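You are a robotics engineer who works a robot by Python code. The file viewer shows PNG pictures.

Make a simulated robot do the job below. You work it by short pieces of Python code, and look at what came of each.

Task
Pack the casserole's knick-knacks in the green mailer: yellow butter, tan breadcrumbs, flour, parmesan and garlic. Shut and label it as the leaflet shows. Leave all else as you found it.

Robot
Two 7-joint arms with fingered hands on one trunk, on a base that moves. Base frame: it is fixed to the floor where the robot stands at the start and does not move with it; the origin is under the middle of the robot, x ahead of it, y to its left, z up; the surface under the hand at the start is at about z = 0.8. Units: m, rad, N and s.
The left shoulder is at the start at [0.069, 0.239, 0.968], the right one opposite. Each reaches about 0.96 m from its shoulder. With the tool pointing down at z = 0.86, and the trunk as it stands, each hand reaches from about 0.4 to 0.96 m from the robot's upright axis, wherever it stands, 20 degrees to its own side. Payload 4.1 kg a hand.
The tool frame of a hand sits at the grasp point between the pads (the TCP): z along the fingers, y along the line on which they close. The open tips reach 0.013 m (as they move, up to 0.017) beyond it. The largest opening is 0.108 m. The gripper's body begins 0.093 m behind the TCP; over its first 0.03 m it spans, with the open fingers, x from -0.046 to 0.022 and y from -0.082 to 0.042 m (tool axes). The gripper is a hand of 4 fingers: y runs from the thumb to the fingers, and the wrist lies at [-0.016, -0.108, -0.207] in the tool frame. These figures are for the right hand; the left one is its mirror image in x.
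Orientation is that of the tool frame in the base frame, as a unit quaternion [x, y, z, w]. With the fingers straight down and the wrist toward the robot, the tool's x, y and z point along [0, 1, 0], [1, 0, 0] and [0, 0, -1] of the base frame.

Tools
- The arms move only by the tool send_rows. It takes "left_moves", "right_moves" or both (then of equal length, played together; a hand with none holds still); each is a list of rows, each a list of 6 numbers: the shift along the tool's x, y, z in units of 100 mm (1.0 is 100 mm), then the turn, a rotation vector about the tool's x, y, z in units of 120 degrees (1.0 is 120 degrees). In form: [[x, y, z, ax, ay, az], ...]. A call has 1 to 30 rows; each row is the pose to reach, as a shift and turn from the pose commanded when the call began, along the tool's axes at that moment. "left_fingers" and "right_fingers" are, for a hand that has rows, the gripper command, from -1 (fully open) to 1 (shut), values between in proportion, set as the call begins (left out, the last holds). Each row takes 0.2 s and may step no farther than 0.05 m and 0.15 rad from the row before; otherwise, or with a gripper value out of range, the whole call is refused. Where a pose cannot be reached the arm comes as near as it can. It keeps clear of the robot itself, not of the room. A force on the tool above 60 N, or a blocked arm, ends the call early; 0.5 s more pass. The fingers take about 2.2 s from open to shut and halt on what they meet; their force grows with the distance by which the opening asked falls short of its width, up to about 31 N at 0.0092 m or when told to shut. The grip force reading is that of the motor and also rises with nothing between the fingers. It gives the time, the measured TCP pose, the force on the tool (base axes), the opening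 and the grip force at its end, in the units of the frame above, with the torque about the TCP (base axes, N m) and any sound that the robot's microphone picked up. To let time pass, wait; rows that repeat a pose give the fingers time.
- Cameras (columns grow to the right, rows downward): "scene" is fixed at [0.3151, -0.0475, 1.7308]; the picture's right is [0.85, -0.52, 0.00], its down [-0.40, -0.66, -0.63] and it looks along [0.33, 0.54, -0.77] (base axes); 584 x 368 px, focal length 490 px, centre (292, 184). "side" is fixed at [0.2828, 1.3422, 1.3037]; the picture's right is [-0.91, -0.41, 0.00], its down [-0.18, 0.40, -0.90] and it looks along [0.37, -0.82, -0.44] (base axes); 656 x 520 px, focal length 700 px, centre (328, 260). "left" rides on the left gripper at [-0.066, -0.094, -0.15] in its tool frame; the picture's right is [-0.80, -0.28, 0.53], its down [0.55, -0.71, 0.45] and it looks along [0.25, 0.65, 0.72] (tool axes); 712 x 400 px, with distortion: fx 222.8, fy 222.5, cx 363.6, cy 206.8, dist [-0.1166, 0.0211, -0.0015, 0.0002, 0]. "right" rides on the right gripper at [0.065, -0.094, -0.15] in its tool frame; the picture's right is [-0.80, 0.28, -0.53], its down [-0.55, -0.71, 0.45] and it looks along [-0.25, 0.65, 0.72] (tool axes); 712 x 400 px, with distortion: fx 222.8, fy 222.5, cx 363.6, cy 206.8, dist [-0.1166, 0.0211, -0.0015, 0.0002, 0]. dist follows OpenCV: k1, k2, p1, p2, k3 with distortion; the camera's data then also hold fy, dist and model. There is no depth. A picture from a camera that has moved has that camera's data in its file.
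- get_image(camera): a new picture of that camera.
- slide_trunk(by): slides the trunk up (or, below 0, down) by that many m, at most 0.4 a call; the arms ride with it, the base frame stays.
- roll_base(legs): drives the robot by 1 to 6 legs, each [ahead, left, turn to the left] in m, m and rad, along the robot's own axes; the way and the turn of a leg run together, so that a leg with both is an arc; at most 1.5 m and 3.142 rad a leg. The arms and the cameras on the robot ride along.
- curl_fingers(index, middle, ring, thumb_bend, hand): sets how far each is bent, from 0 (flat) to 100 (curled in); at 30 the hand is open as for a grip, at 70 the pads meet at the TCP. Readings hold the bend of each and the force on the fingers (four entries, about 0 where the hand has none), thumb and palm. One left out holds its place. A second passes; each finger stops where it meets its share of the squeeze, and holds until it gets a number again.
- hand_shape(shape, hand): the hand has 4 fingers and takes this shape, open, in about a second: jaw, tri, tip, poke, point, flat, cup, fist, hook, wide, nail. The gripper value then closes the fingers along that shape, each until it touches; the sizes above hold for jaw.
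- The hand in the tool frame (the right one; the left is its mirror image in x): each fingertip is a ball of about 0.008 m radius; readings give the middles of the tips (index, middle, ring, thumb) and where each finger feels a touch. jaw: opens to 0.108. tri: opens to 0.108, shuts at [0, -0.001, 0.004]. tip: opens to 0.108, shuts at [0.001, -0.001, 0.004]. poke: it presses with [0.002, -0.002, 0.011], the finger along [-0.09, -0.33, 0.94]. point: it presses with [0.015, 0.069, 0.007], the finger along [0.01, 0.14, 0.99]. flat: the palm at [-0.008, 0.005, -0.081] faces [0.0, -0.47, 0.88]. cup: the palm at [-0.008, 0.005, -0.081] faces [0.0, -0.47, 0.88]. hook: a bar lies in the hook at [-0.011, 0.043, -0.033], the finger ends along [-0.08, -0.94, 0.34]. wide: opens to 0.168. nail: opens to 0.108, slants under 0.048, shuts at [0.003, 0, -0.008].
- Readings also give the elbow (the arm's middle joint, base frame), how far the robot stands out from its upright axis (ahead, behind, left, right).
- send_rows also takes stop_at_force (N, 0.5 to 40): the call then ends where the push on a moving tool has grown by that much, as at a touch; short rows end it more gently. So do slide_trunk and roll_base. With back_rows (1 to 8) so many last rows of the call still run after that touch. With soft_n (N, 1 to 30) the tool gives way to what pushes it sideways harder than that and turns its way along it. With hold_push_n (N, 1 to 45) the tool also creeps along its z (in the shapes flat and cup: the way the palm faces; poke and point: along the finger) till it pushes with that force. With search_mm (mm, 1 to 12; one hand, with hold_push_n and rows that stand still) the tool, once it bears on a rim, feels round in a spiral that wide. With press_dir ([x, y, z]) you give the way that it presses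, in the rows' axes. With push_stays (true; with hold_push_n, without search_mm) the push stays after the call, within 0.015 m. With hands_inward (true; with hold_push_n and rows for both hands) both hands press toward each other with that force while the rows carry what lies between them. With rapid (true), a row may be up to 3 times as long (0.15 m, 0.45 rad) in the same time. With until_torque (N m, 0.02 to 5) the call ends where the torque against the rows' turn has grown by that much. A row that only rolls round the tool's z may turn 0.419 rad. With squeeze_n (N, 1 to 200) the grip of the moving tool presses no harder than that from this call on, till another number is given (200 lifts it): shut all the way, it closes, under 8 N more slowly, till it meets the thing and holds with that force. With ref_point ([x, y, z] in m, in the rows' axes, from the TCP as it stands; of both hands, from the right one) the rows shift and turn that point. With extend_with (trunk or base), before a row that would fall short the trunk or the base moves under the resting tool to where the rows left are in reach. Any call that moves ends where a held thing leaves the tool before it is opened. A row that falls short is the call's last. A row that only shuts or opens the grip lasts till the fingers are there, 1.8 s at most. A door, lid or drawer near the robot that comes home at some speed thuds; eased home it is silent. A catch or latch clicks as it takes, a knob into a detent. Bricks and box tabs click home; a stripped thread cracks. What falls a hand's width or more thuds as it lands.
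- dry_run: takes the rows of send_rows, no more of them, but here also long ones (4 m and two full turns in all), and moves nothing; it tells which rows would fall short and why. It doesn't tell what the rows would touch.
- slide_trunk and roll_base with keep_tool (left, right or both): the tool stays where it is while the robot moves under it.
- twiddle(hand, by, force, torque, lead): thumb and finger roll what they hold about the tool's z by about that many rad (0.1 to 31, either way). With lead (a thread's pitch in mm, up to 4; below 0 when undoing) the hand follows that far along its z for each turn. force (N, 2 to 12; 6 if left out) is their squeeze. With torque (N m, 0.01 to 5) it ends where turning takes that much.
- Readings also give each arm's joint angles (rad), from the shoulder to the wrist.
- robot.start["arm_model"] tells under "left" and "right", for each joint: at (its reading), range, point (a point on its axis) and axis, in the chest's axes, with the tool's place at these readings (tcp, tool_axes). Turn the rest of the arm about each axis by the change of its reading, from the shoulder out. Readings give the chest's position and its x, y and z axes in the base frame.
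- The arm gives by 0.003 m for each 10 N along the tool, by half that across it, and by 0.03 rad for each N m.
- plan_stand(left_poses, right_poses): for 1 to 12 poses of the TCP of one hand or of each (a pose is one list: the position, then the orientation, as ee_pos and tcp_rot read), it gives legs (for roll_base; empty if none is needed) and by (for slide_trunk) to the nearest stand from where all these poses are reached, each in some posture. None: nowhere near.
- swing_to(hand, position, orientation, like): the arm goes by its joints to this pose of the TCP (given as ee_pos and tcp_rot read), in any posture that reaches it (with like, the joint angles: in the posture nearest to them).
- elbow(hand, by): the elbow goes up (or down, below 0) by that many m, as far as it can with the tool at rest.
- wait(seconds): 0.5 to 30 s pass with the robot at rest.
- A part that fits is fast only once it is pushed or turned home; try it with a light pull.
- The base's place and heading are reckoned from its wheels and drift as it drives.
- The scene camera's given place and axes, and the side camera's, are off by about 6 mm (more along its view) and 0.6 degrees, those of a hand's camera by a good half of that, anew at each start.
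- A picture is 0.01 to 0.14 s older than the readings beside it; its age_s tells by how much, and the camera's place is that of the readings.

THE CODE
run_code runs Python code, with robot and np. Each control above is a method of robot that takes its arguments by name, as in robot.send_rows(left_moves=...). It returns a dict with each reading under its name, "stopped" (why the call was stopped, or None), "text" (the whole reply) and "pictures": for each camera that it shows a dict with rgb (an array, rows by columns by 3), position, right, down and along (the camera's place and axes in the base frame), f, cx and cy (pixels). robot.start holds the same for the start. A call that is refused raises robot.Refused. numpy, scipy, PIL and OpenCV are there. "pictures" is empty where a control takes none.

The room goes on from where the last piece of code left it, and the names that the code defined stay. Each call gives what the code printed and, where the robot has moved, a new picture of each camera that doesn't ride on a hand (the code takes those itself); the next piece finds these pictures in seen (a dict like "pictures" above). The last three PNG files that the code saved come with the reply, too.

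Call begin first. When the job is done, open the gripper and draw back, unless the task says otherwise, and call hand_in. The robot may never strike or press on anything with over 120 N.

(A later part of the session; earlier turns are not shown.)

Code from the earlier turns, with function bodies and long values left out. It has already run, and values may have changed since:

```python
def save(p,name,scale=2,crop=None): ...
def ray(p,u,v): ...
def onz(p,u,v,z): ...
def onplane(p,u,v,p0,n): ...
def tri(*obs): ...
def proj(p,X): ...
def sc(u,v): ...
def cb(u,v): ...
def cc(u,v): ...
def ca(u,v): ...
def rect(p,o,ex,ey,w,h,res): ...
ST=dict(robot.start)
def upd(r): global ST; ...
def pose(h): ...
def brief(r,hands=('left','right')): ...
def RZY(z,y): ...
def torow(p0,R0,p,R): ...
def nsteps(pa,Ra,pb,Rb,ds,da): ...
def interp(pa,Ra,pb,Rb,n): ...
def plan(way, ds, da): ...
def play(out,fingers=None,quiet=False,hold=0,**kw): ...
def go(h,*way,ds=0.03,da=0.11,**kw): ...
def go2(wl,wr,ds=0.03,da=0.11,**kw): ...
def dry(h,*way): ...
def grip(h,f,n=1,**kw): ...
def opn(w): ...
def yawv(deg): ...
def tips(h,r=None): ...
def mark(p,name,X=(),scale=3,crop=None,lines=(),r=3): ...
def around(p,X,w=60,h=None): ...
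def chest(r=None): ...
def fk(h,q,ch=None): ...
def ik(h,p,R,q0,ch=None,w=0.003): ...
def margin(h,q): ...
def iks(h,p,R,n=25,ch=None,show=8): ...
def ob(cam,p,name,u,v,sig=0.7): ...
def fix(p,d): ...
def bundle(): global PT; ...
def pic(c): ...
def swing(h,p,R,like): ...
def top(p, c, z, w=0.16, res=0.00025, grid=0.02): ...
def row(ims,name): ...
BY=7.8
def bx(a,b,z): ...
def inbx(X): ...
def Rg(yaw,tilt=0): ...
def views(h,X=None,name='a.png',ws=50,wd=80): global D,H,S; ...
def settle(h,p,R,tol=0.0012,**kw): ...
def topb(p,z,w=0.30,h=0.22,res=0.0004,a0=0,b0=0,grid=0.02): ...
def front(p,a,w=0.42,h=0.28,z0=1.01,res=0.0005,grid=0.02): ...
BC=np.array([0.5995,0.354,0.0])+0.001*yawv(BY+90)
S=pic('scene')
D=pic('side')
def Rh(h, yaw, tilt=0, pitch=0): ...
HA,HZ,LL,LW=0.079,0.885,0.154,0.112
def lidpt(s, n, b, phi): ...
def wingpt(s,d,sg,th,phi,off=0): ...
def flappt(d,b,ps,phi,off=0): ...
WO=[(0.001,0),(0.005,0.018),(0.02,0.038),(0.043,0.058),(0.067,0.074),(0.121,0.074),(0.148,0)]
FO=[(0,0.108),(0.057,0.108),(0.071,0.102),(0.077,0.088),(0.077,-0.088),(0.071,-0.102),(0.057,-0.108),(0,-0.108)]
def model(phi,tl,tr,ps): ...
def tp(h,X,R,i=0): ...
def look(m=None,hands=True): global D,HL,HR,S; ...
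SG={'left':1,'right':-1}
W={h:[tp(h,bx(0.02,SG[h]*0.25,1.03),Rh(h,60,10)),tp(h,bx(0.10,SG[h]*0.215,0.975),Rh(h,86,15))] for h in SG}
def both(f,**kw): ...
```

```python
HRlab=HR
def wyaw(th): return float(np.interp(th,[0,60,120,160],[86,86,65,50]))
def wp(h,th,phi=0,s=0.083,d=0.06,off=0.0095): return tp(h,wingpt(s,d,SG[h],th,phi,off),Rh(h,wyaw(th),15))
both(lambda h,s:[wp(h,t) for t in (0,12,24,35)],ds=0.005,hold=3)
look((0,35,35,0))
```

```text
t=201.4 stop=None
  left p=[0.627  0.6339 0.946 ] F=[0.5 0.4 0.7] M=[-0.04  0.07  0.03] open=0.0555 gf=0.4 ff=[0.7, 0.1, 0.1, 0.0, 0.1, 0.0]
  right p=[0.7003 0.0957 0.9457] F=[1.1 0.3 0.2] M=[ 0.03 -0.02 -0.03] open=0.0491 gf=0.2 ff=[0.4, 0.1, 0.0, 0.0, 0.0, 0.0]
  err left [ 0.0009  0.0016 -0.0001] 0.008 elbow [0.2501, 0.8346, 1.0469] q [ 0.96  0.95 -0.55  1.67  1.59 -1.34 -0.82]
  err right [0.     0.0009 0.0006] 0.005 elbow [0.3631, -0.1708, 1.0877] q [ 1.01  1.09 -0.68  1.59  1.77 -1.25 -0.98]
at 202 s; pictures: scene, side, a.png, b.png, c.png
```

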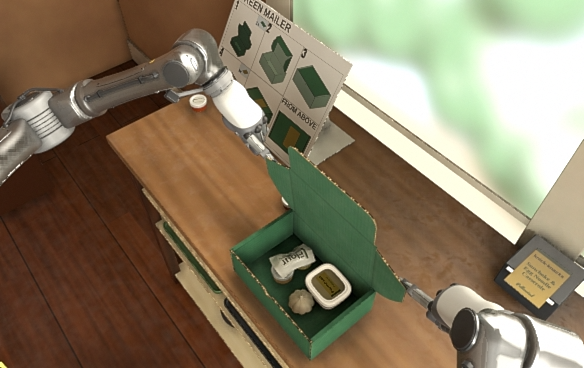

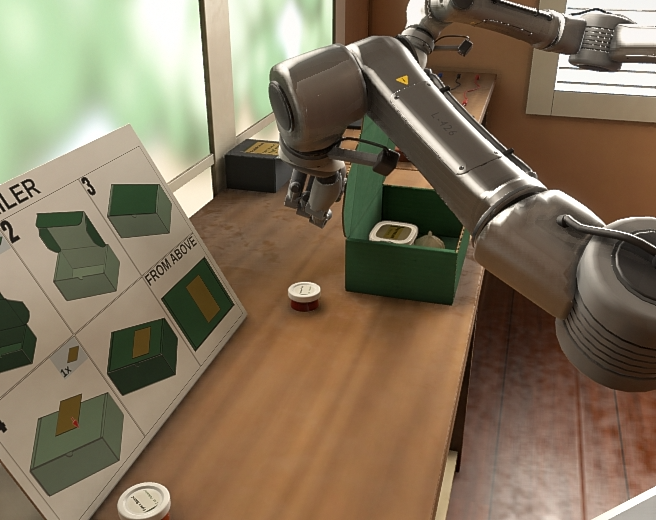

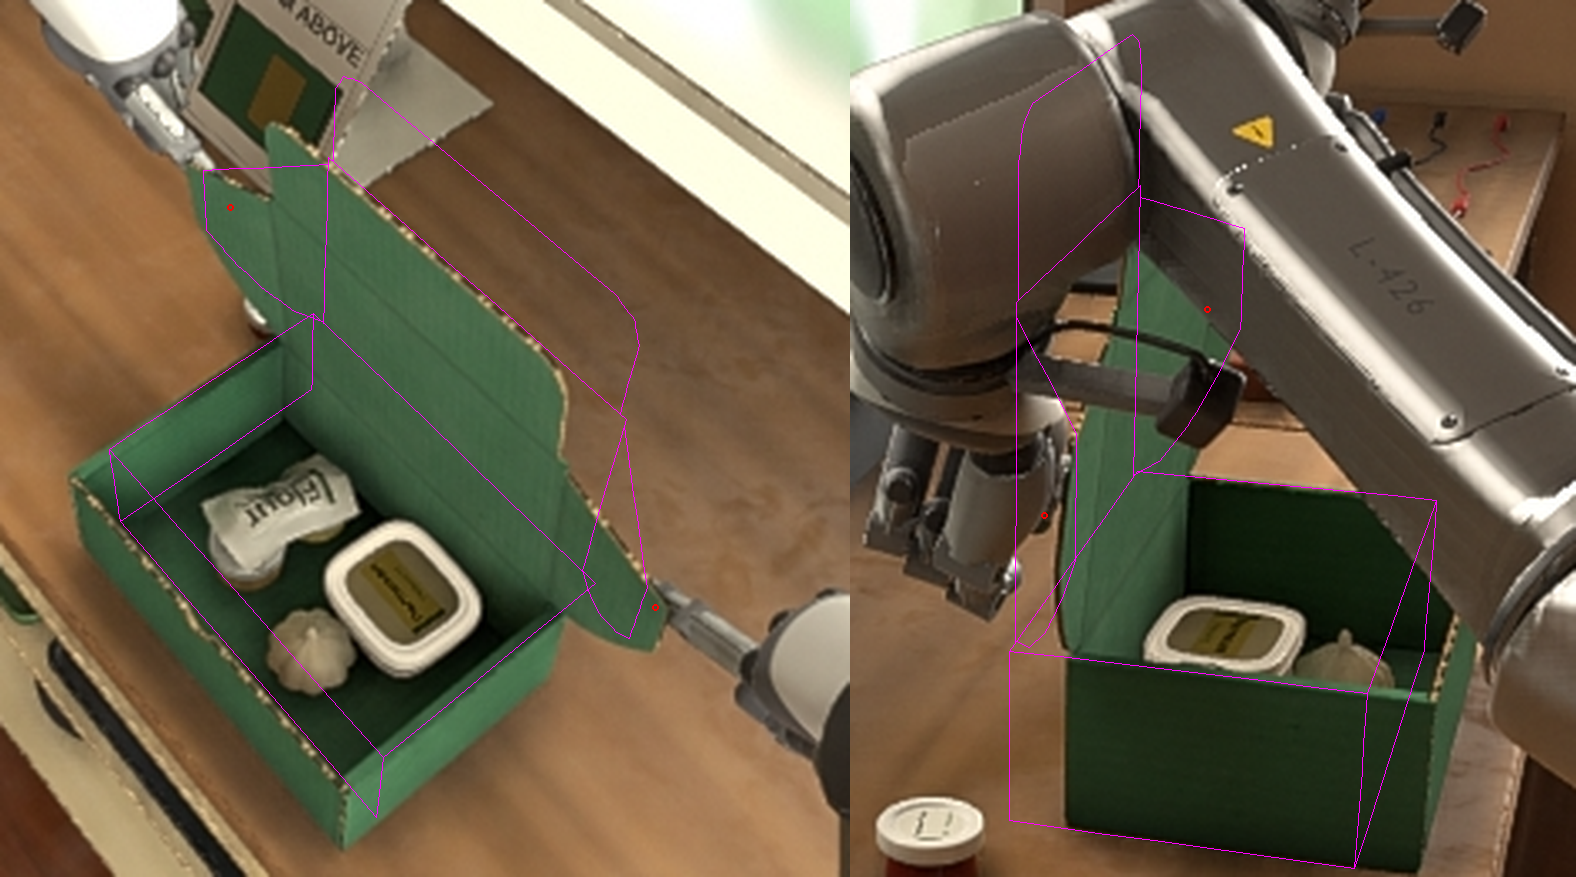

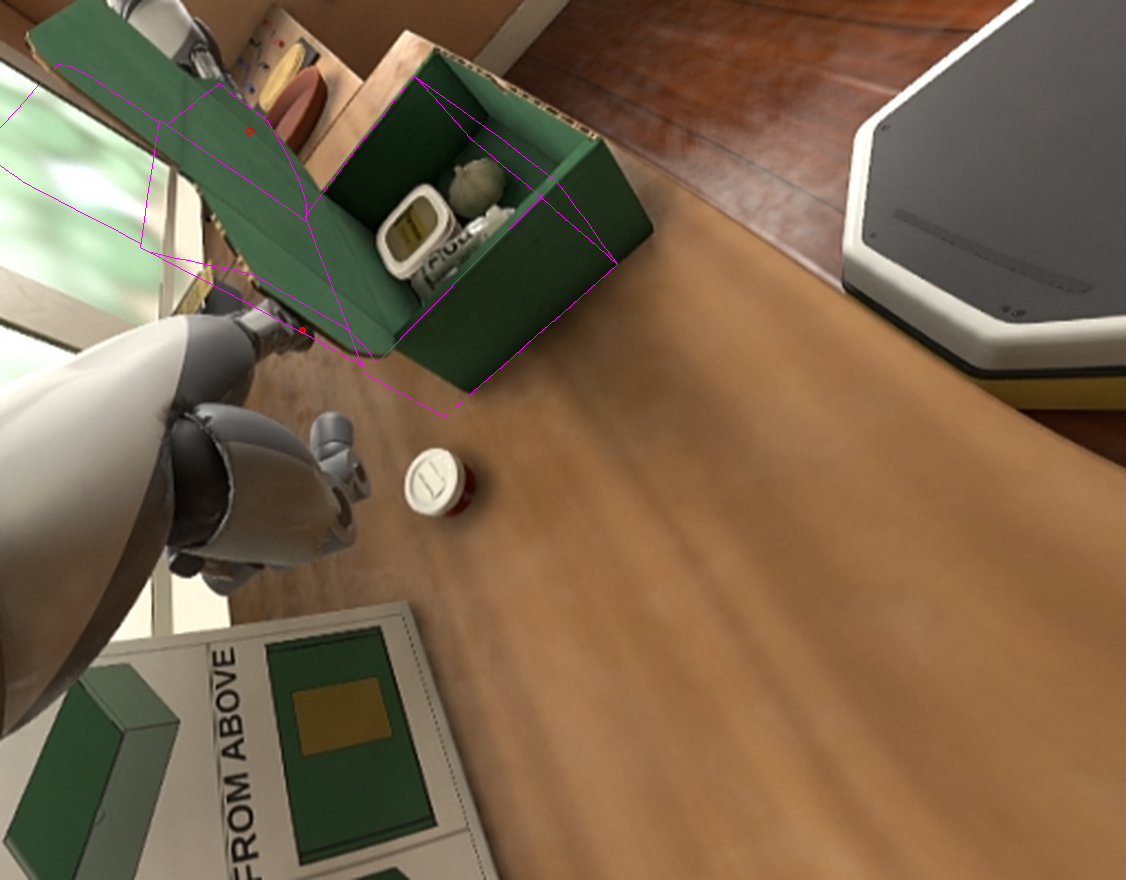

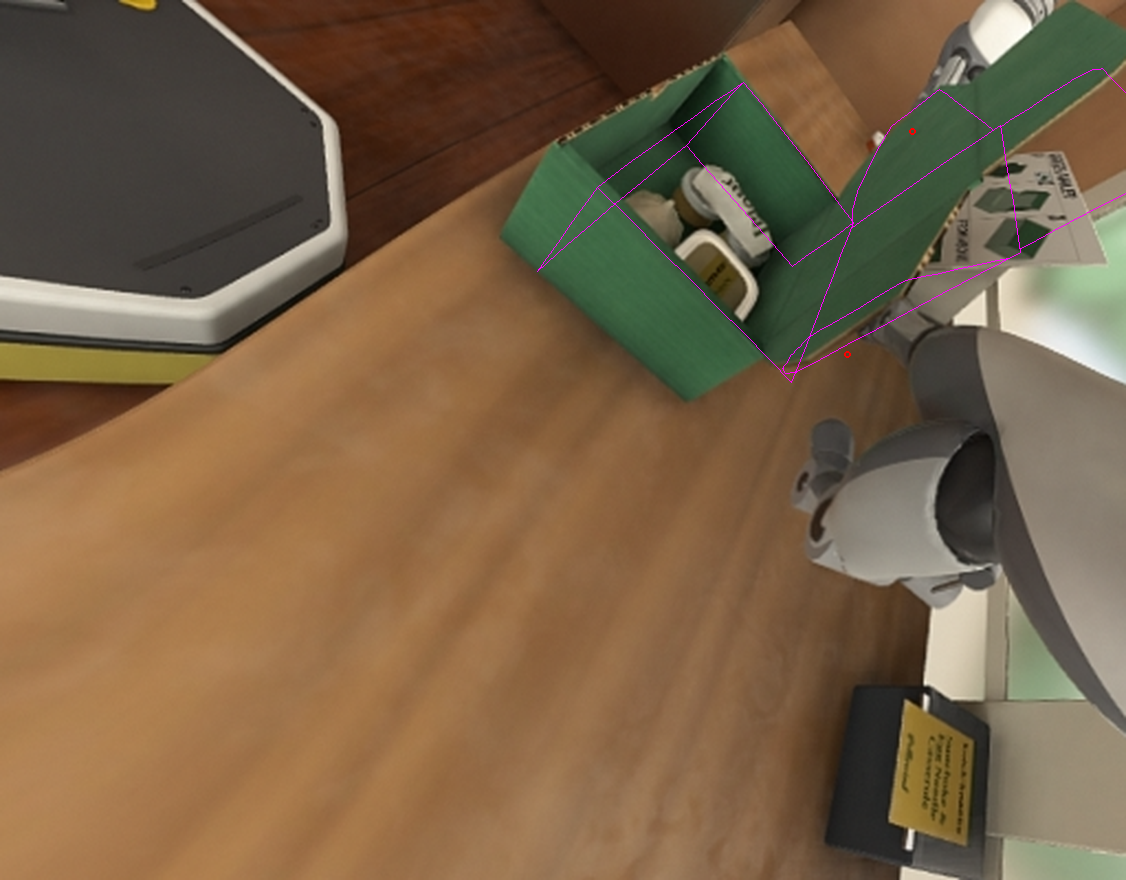

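```python
print(ST['right_fingertips'],ST['right_bend'],ST['left_fingertips'])
both(lambda h,s:[(pose(h)[0]+0.04*yawv(BY),None),(pose(h)[0]+0.04*yawv(BY)+s*0.05*yawv(BY+90),None)],ds=0.012)
BC0=BC.copy();BY0=BY
BC=BC0-0.026*yawv(BY)
look((0,0,0,0))
```

```text
[[0.0126, 0.0982, -0.0198], [-0.0113, -0.007, -0.0602], [-0.0271, -0.011, -0.0674], [0.0108, 0.034, -0.0284]] [5.0, 99.0, 100.0, 100.0] [[-0.0144, 0.1045, -0.0273], [0.0103, -0.008, -0.0598], [0.0276, -0.0107, -0.0669], [-0.011, 0.0342, -0.0271]]
t=204.2 stop=None
  left p=[0.6592 0.6889 0.9455] F=[-0.2 -0.1  0. ] M=[ 0.   -0.02  0.03] open=0.0543 gf=0.1 ff=[0.0, 0.0, 0.0, 0.0, 0.1, 0.0]
  right p=[0.7467 0.0512 0.9469] F=[-0.2 -0.3 -1. ] M=[-0.02  0.    0.  ] open=0.0542 gf=0.1 ff=[0.1, 0.1, 0.1, 0.1, 0.0, 0.1]
  err left [-0.0006  0.     -0.0005] 0.0 elbow [0.268, 0.825, 1.0574] q [ 1.01  0.92 -0.53  1.43  1.64 -1.4  -1.02]
  err right [-0.     -0.0004  0.0012] 0.003 elbow [0.3823, -0.1539, 1.0947] q [ 1.07  1.03 -0.66  1.31  1.8  -1.35 -1.18]
at 204 s; pictures: scene, side, a.png, b.png, c.png
```

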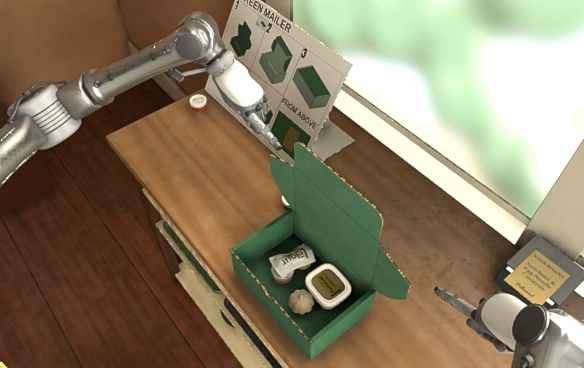

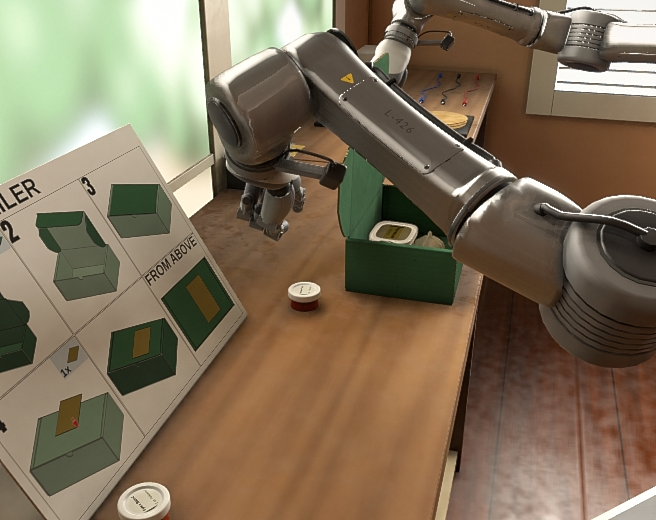

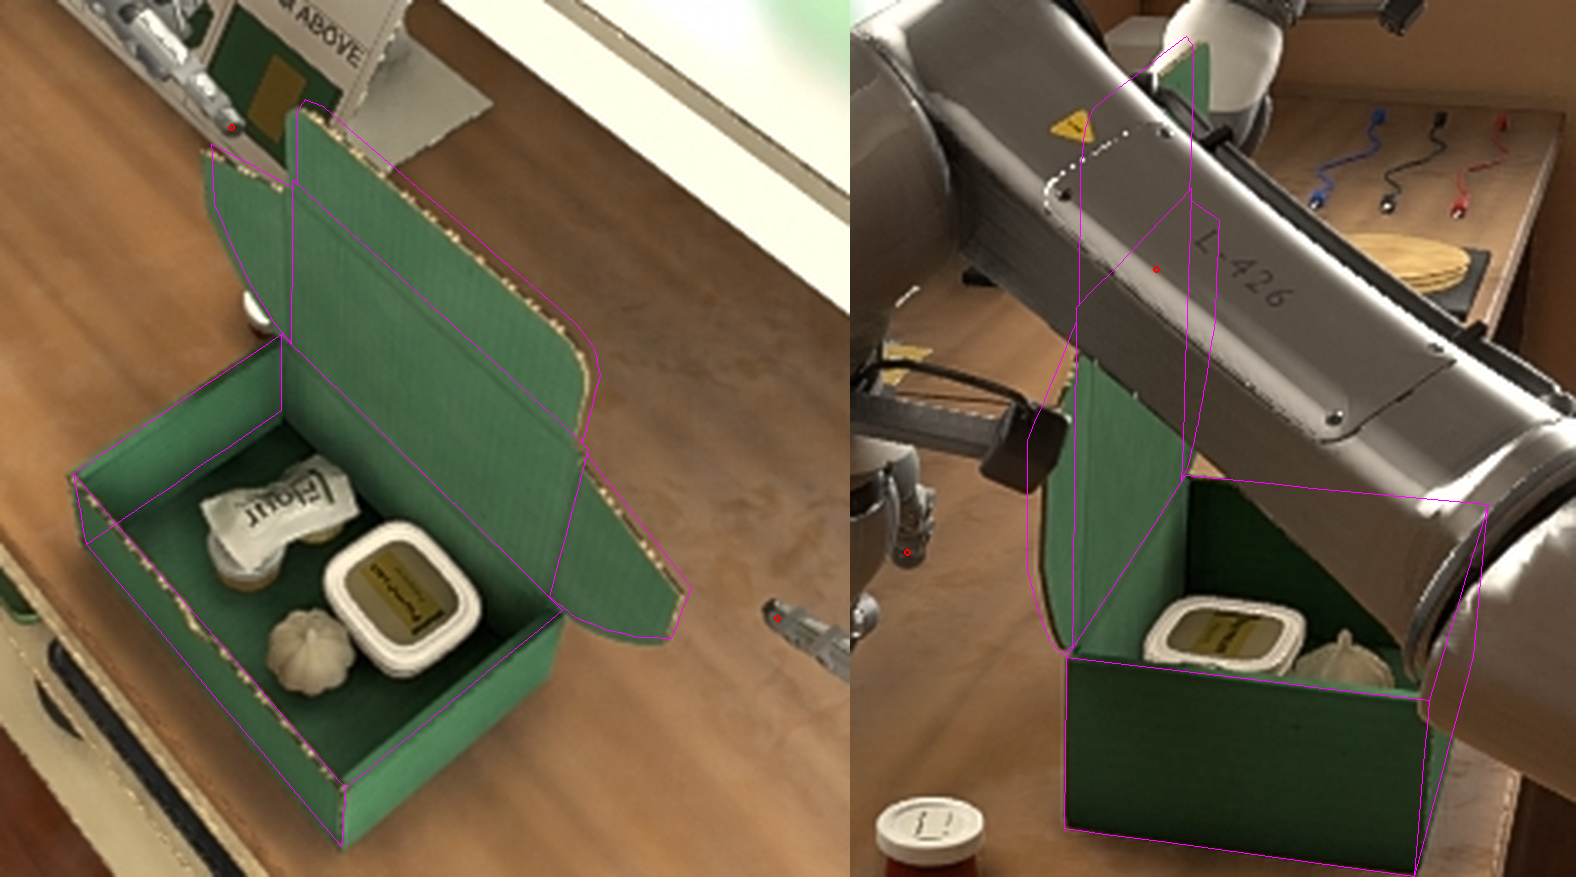

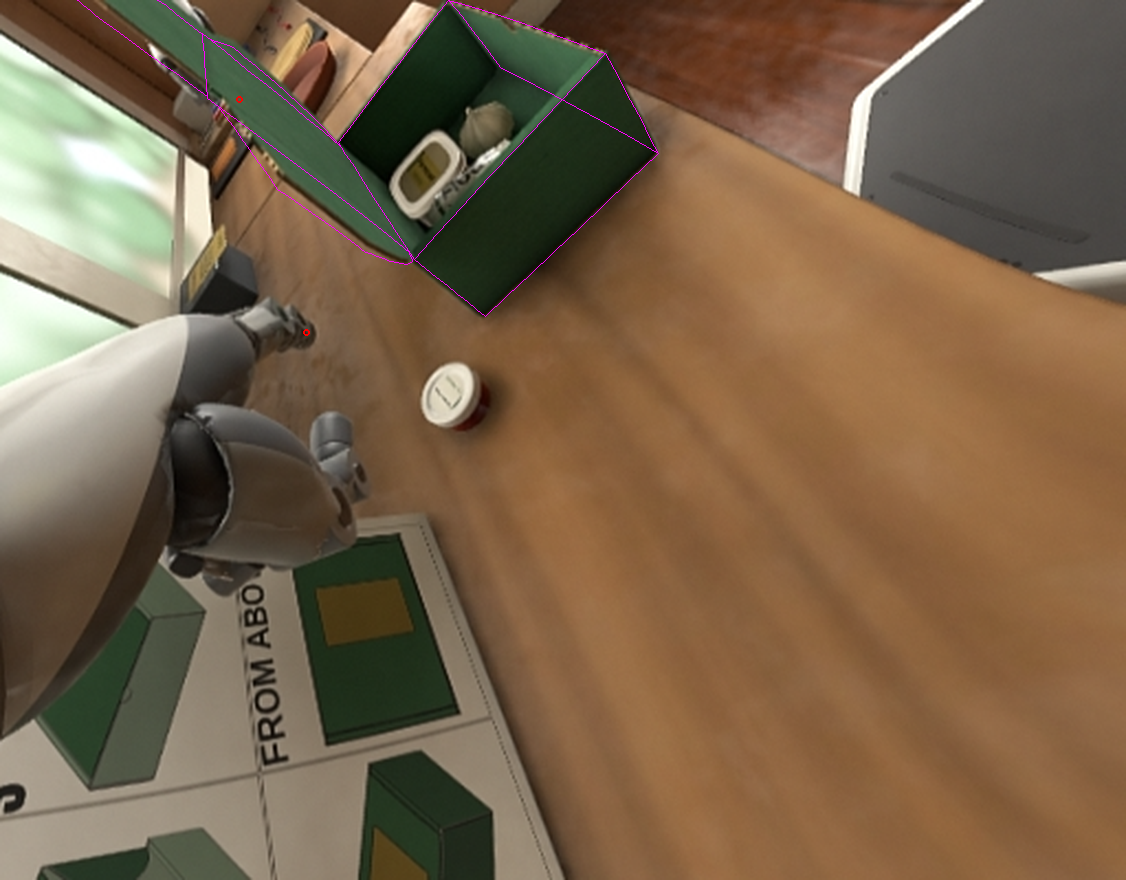

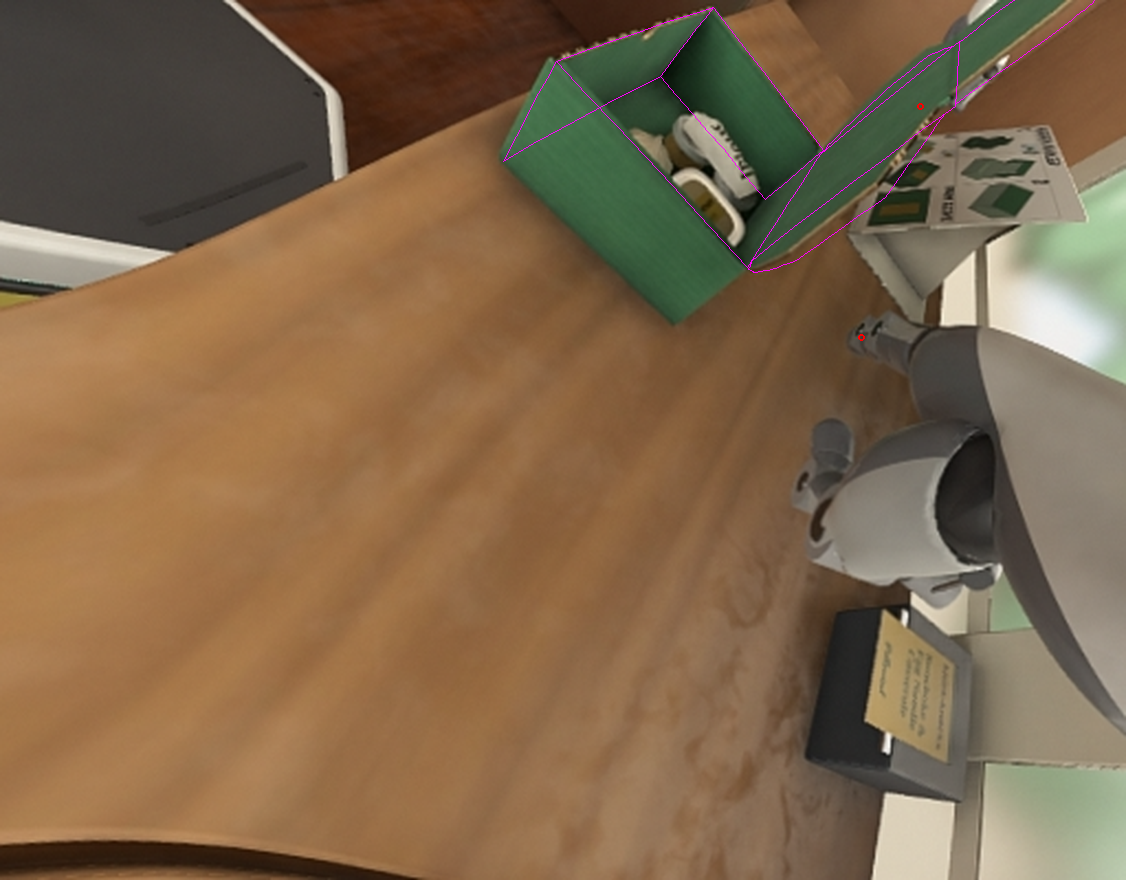

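```python
BC=BC0-0.0265*yawv(BY)
go('right',(bx(0.0,-0.32,1.0),Rh('right',60,10)),quiet=True)
upd(robot.hand_shape(shape='jaw',hand='right'))
Rr=Rh('right',0)
dry('right',(bx(-0.078,-0.2,0.98),Rh('right',20)),(bx(-0.078,-0.05,0.95),Rr),(bx(-0.078,-0.05,0.872),Rr))
go('right',(bx(-0.078,-0.2,0.98),Rh('right',20)),(bx(-0.078,-0.05,0.95),Rr),(bx(-0.078,-0.05,0.91),Rr),fingers=opn(0.035))
views('right')
```

```text
every row is in reach
right fingertips at the last pose, as now bent (base frame): [[0.564, 0.308, 0.867], [0.564, 0.288, 0.866], [0.566, 0.271, 0.87], [0.446, 0.275, 0.868]]
t=210.8 stop=None
  right p=[0.5054 0.2884 0.9082] F=[-0.3  0.6 -0.4] M=[-0.04  0.   -0.03] open=0.0346 gf=0.0 ff=[0.0, 0.0, 0.1, 0.1, 0.0, 0.1]
  err right [ 0.0028 -0.0029 -0.0018] 0.006 elbow [0.421, -0.0785, 1.0528] q [ 1.13  0.82 -1.17  2.4   0.71 -1.77  1.66]
at 211 s; pictures: scene, side, a.png
```

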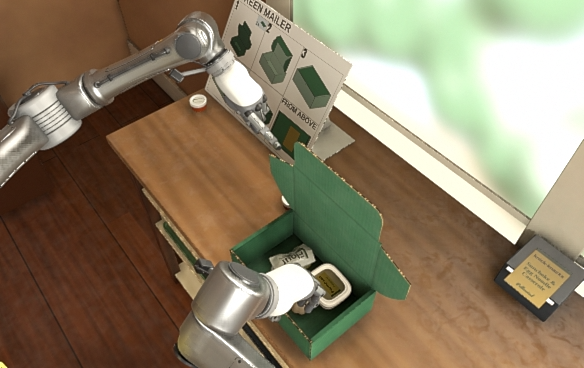

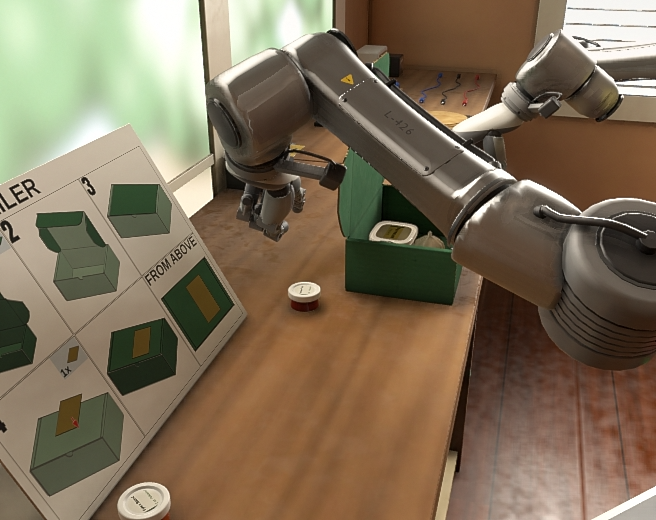

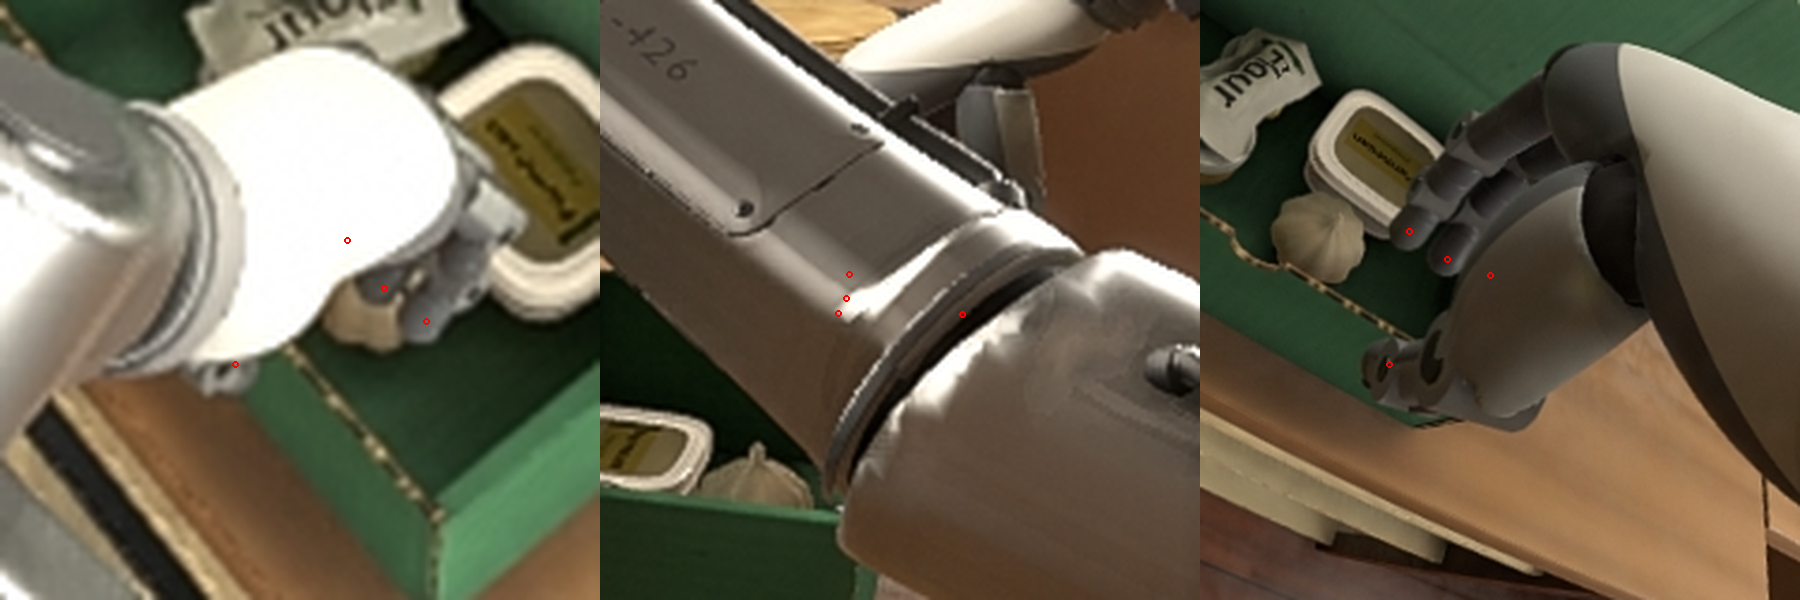

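```python
go('right',(bx(-0.078,-0.05,0.876),Rr),ds=0.008,stop_at_force=3);settle('right',bx(-0.078,-0.05,0.876),Rr)
r=grip('right',1,7,squeeze_n=12);print(r['right_fingertips'])
BC=BC0.copy()
go('right',(bx(-0.078,-0.05,0.876),Rr),ds=0.005,hold=2)
look((1.5,3,3,0))
```

```text
t=212.6 stop=None
  right p=[0.501  0.2936 0.876 ] F=[0.3 0.8 0.2] M=[0.02 0.03 0.01] open=0.0346 gf=0.3 ff=[0.0, 0.1, 0.0, 0.0, 0.0, 0.0]
  err right [-0.0016  0.0023  0.    ] 0.005 elbow [0.4143, -0.0747, 1.0282] q [ 1.08  0.79 -1.22  2.38  0.62 -1.74  1.67]
t=216.4 stop=None
  right p=[0.5031 0.2912 0.8768] F=[0.9 1.1 0.6] M=[ 0.   -0.02  0.07] open=0.0000 gf=12.4 ff=[6.9, 1.0, 4.9, 0.0, 11.8, 0.0]
[[0.0082, 0.002, 0.0051], [-0.0106, 0.0053, 0.0032], [-0.028, 0.003, 0.0021], [0.0009, -0.0106, 0.0027]]
t=218.5 stop=None
  right p=[0.5275 0.295  0.876 ] F=[-0.8 -0.5  1.9] M=[0.03 0.01 0.03] open=0.0000 gf=12.1 ff=[6.7, 0.6, 3.0, 0.0, 11.2, 0.1]
  err right [-0.0014  0.0001  0.    ] 0.005 elbow [0.415, -0.0734, 1.0385] q [ 1.09  0.8  -1.21  2.31  0.65 -1.68  1.62]
at 218 s; pictures: scene, side, a.png, b.png, c.png
```

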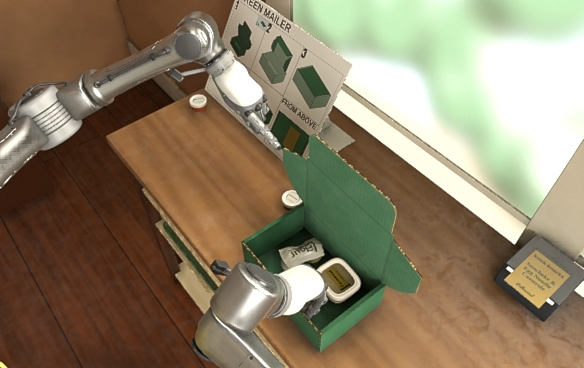

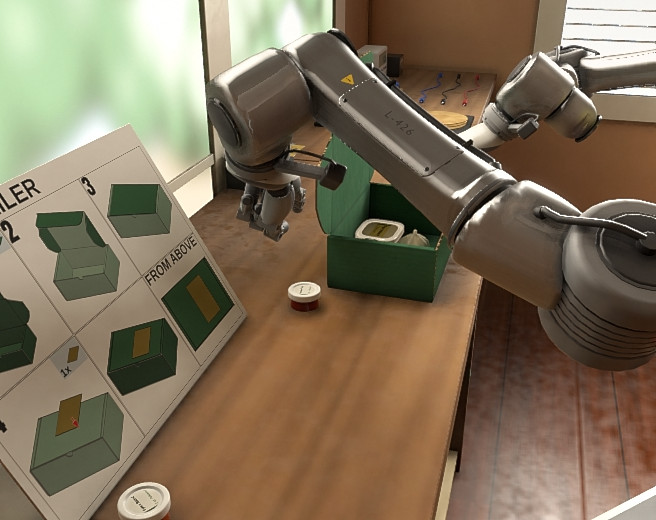

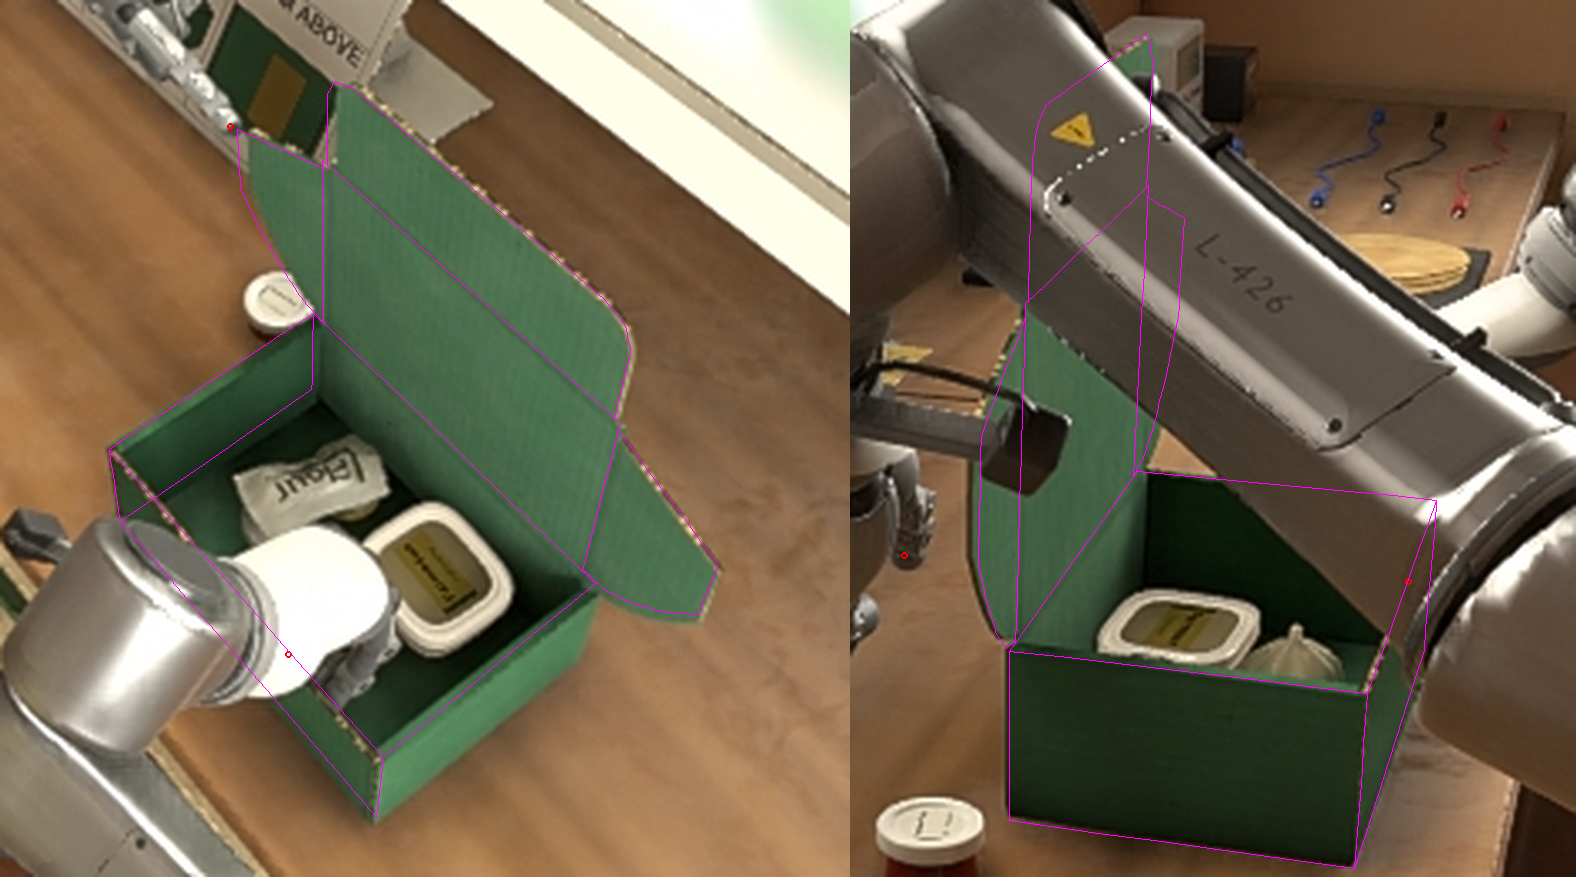

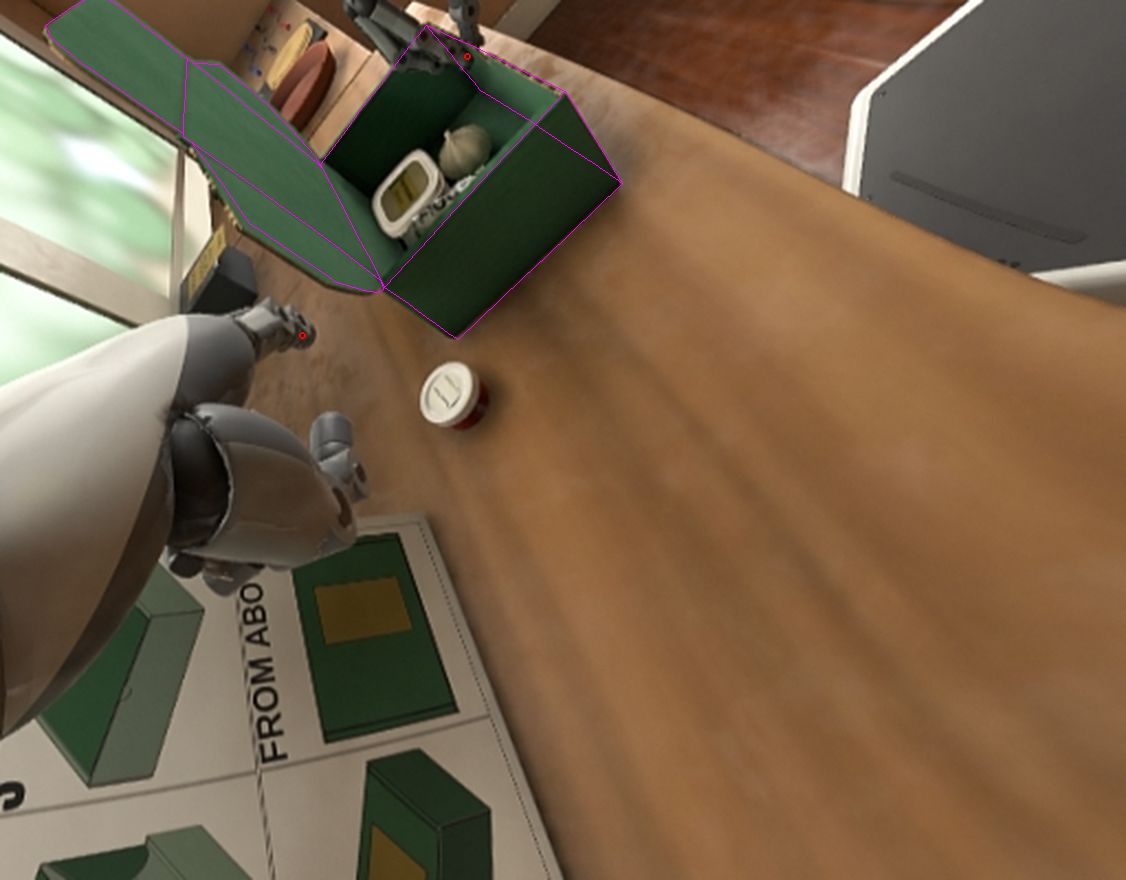

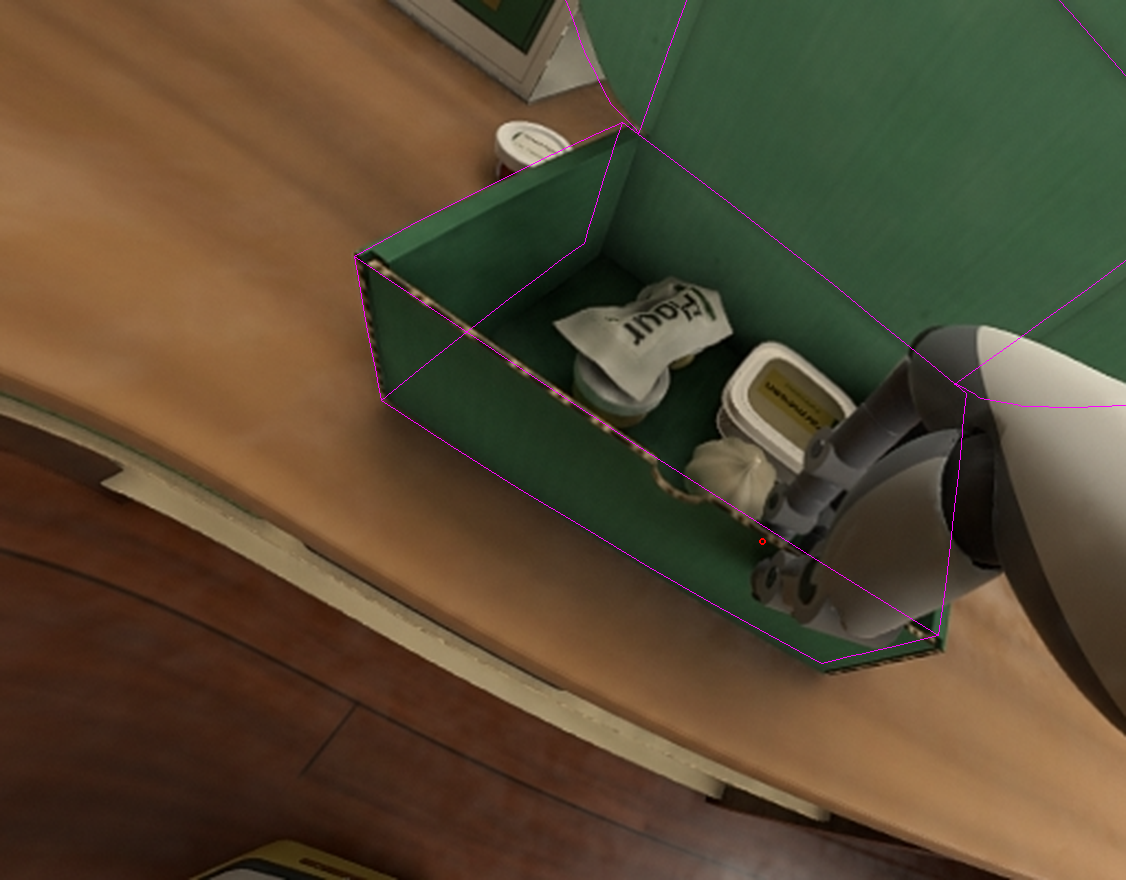

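```python
BY=6.9;BC=BC0-0.0015*yawv(BY)-0.002*yawv(BY+90)
r=upd(robot.send_rows(right_moves=[[0]*6]*5,hold_push_n=6,push_stays=True));brief(r)
TIP={'left':np.array([-0.013,0.1035,-0.0265]),'right':np.array([0.013,0.1035,-0.0265])}
def tp(h,X,R): return (np.array(X)-R.apply(TIP[h]),R)
def wp(h,th,phi=0,s=0.074,d=0.062,off=0.0095): return tp(h,wingpt(s,d,SG[h],th,phi,off),Rh(h,wyaw(th),15))
go('left',tp('left',bx(0.10,0.172,0.96),Rh('left',86,15)),ds=0.012,quiet=True)
go('left',*[wp('left',t) for t in (0,15,30,45)],ds=0.005,hold=3);brief(ST)
look((5,40,3,0))
```

```text
t=220.0 stop=None
  left p=[0.6594 0.6902 0.9448] F=[ 0.2 -0.1 -0.2] M=[-0.06  0.01  0.  ] open=0.0543 gf=0.1 ff=[0.0, 0.0, 0.0, 0.1, 0.0, 0.1]
  right p=[0.5275 0.295  0.8757] F=[-1.4  0.1  5.5] M=[0.   0.06 0.  ] open=0.0000 gf=12.1 ff=[7.2, 0.6, 3.2, 0.0, 12.8, 0.0]
t=226.3 stop=None
  left p=[0.6188 0.6257 0.9344] F=[ 1.7  1.2 -0.4] M=[-0.03  0.01  0.18] open=0.0530 gf=1.6 ff=[2.5, 0.0, 0.0, 0.1, 0.0, 0.0]
  err left [-0.0009  0.0012 -0.0024] 0.01 elbow [0.2489, 0.834, 1.0345] q [ 0.93  0.94 -0.55  1.71  1.58 -1.33 -0.8 ]
t=226.3 stop=None
  left p=[0.6188 0.6257 0.9344] F=[ 1.7  1.2 -0.4] M=[-0.03  0.01  0.18] open=0.0530 gf=1.6 ff=[2.5, 0.0, 0.0, 0.1, 0.0, 0.0]
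  right p=[0.5285 0.2936 0.874 ] F=[-3.1 -0.2  4. ] M=[0.04 0.05 0.04] open=0.0003 gf=11.8 ff=[6.6, 0.8, 3.7, 0.0, 13.2, 0.0]
at 227 s; pictures: scene, side, a.png, b.png, c.png
```

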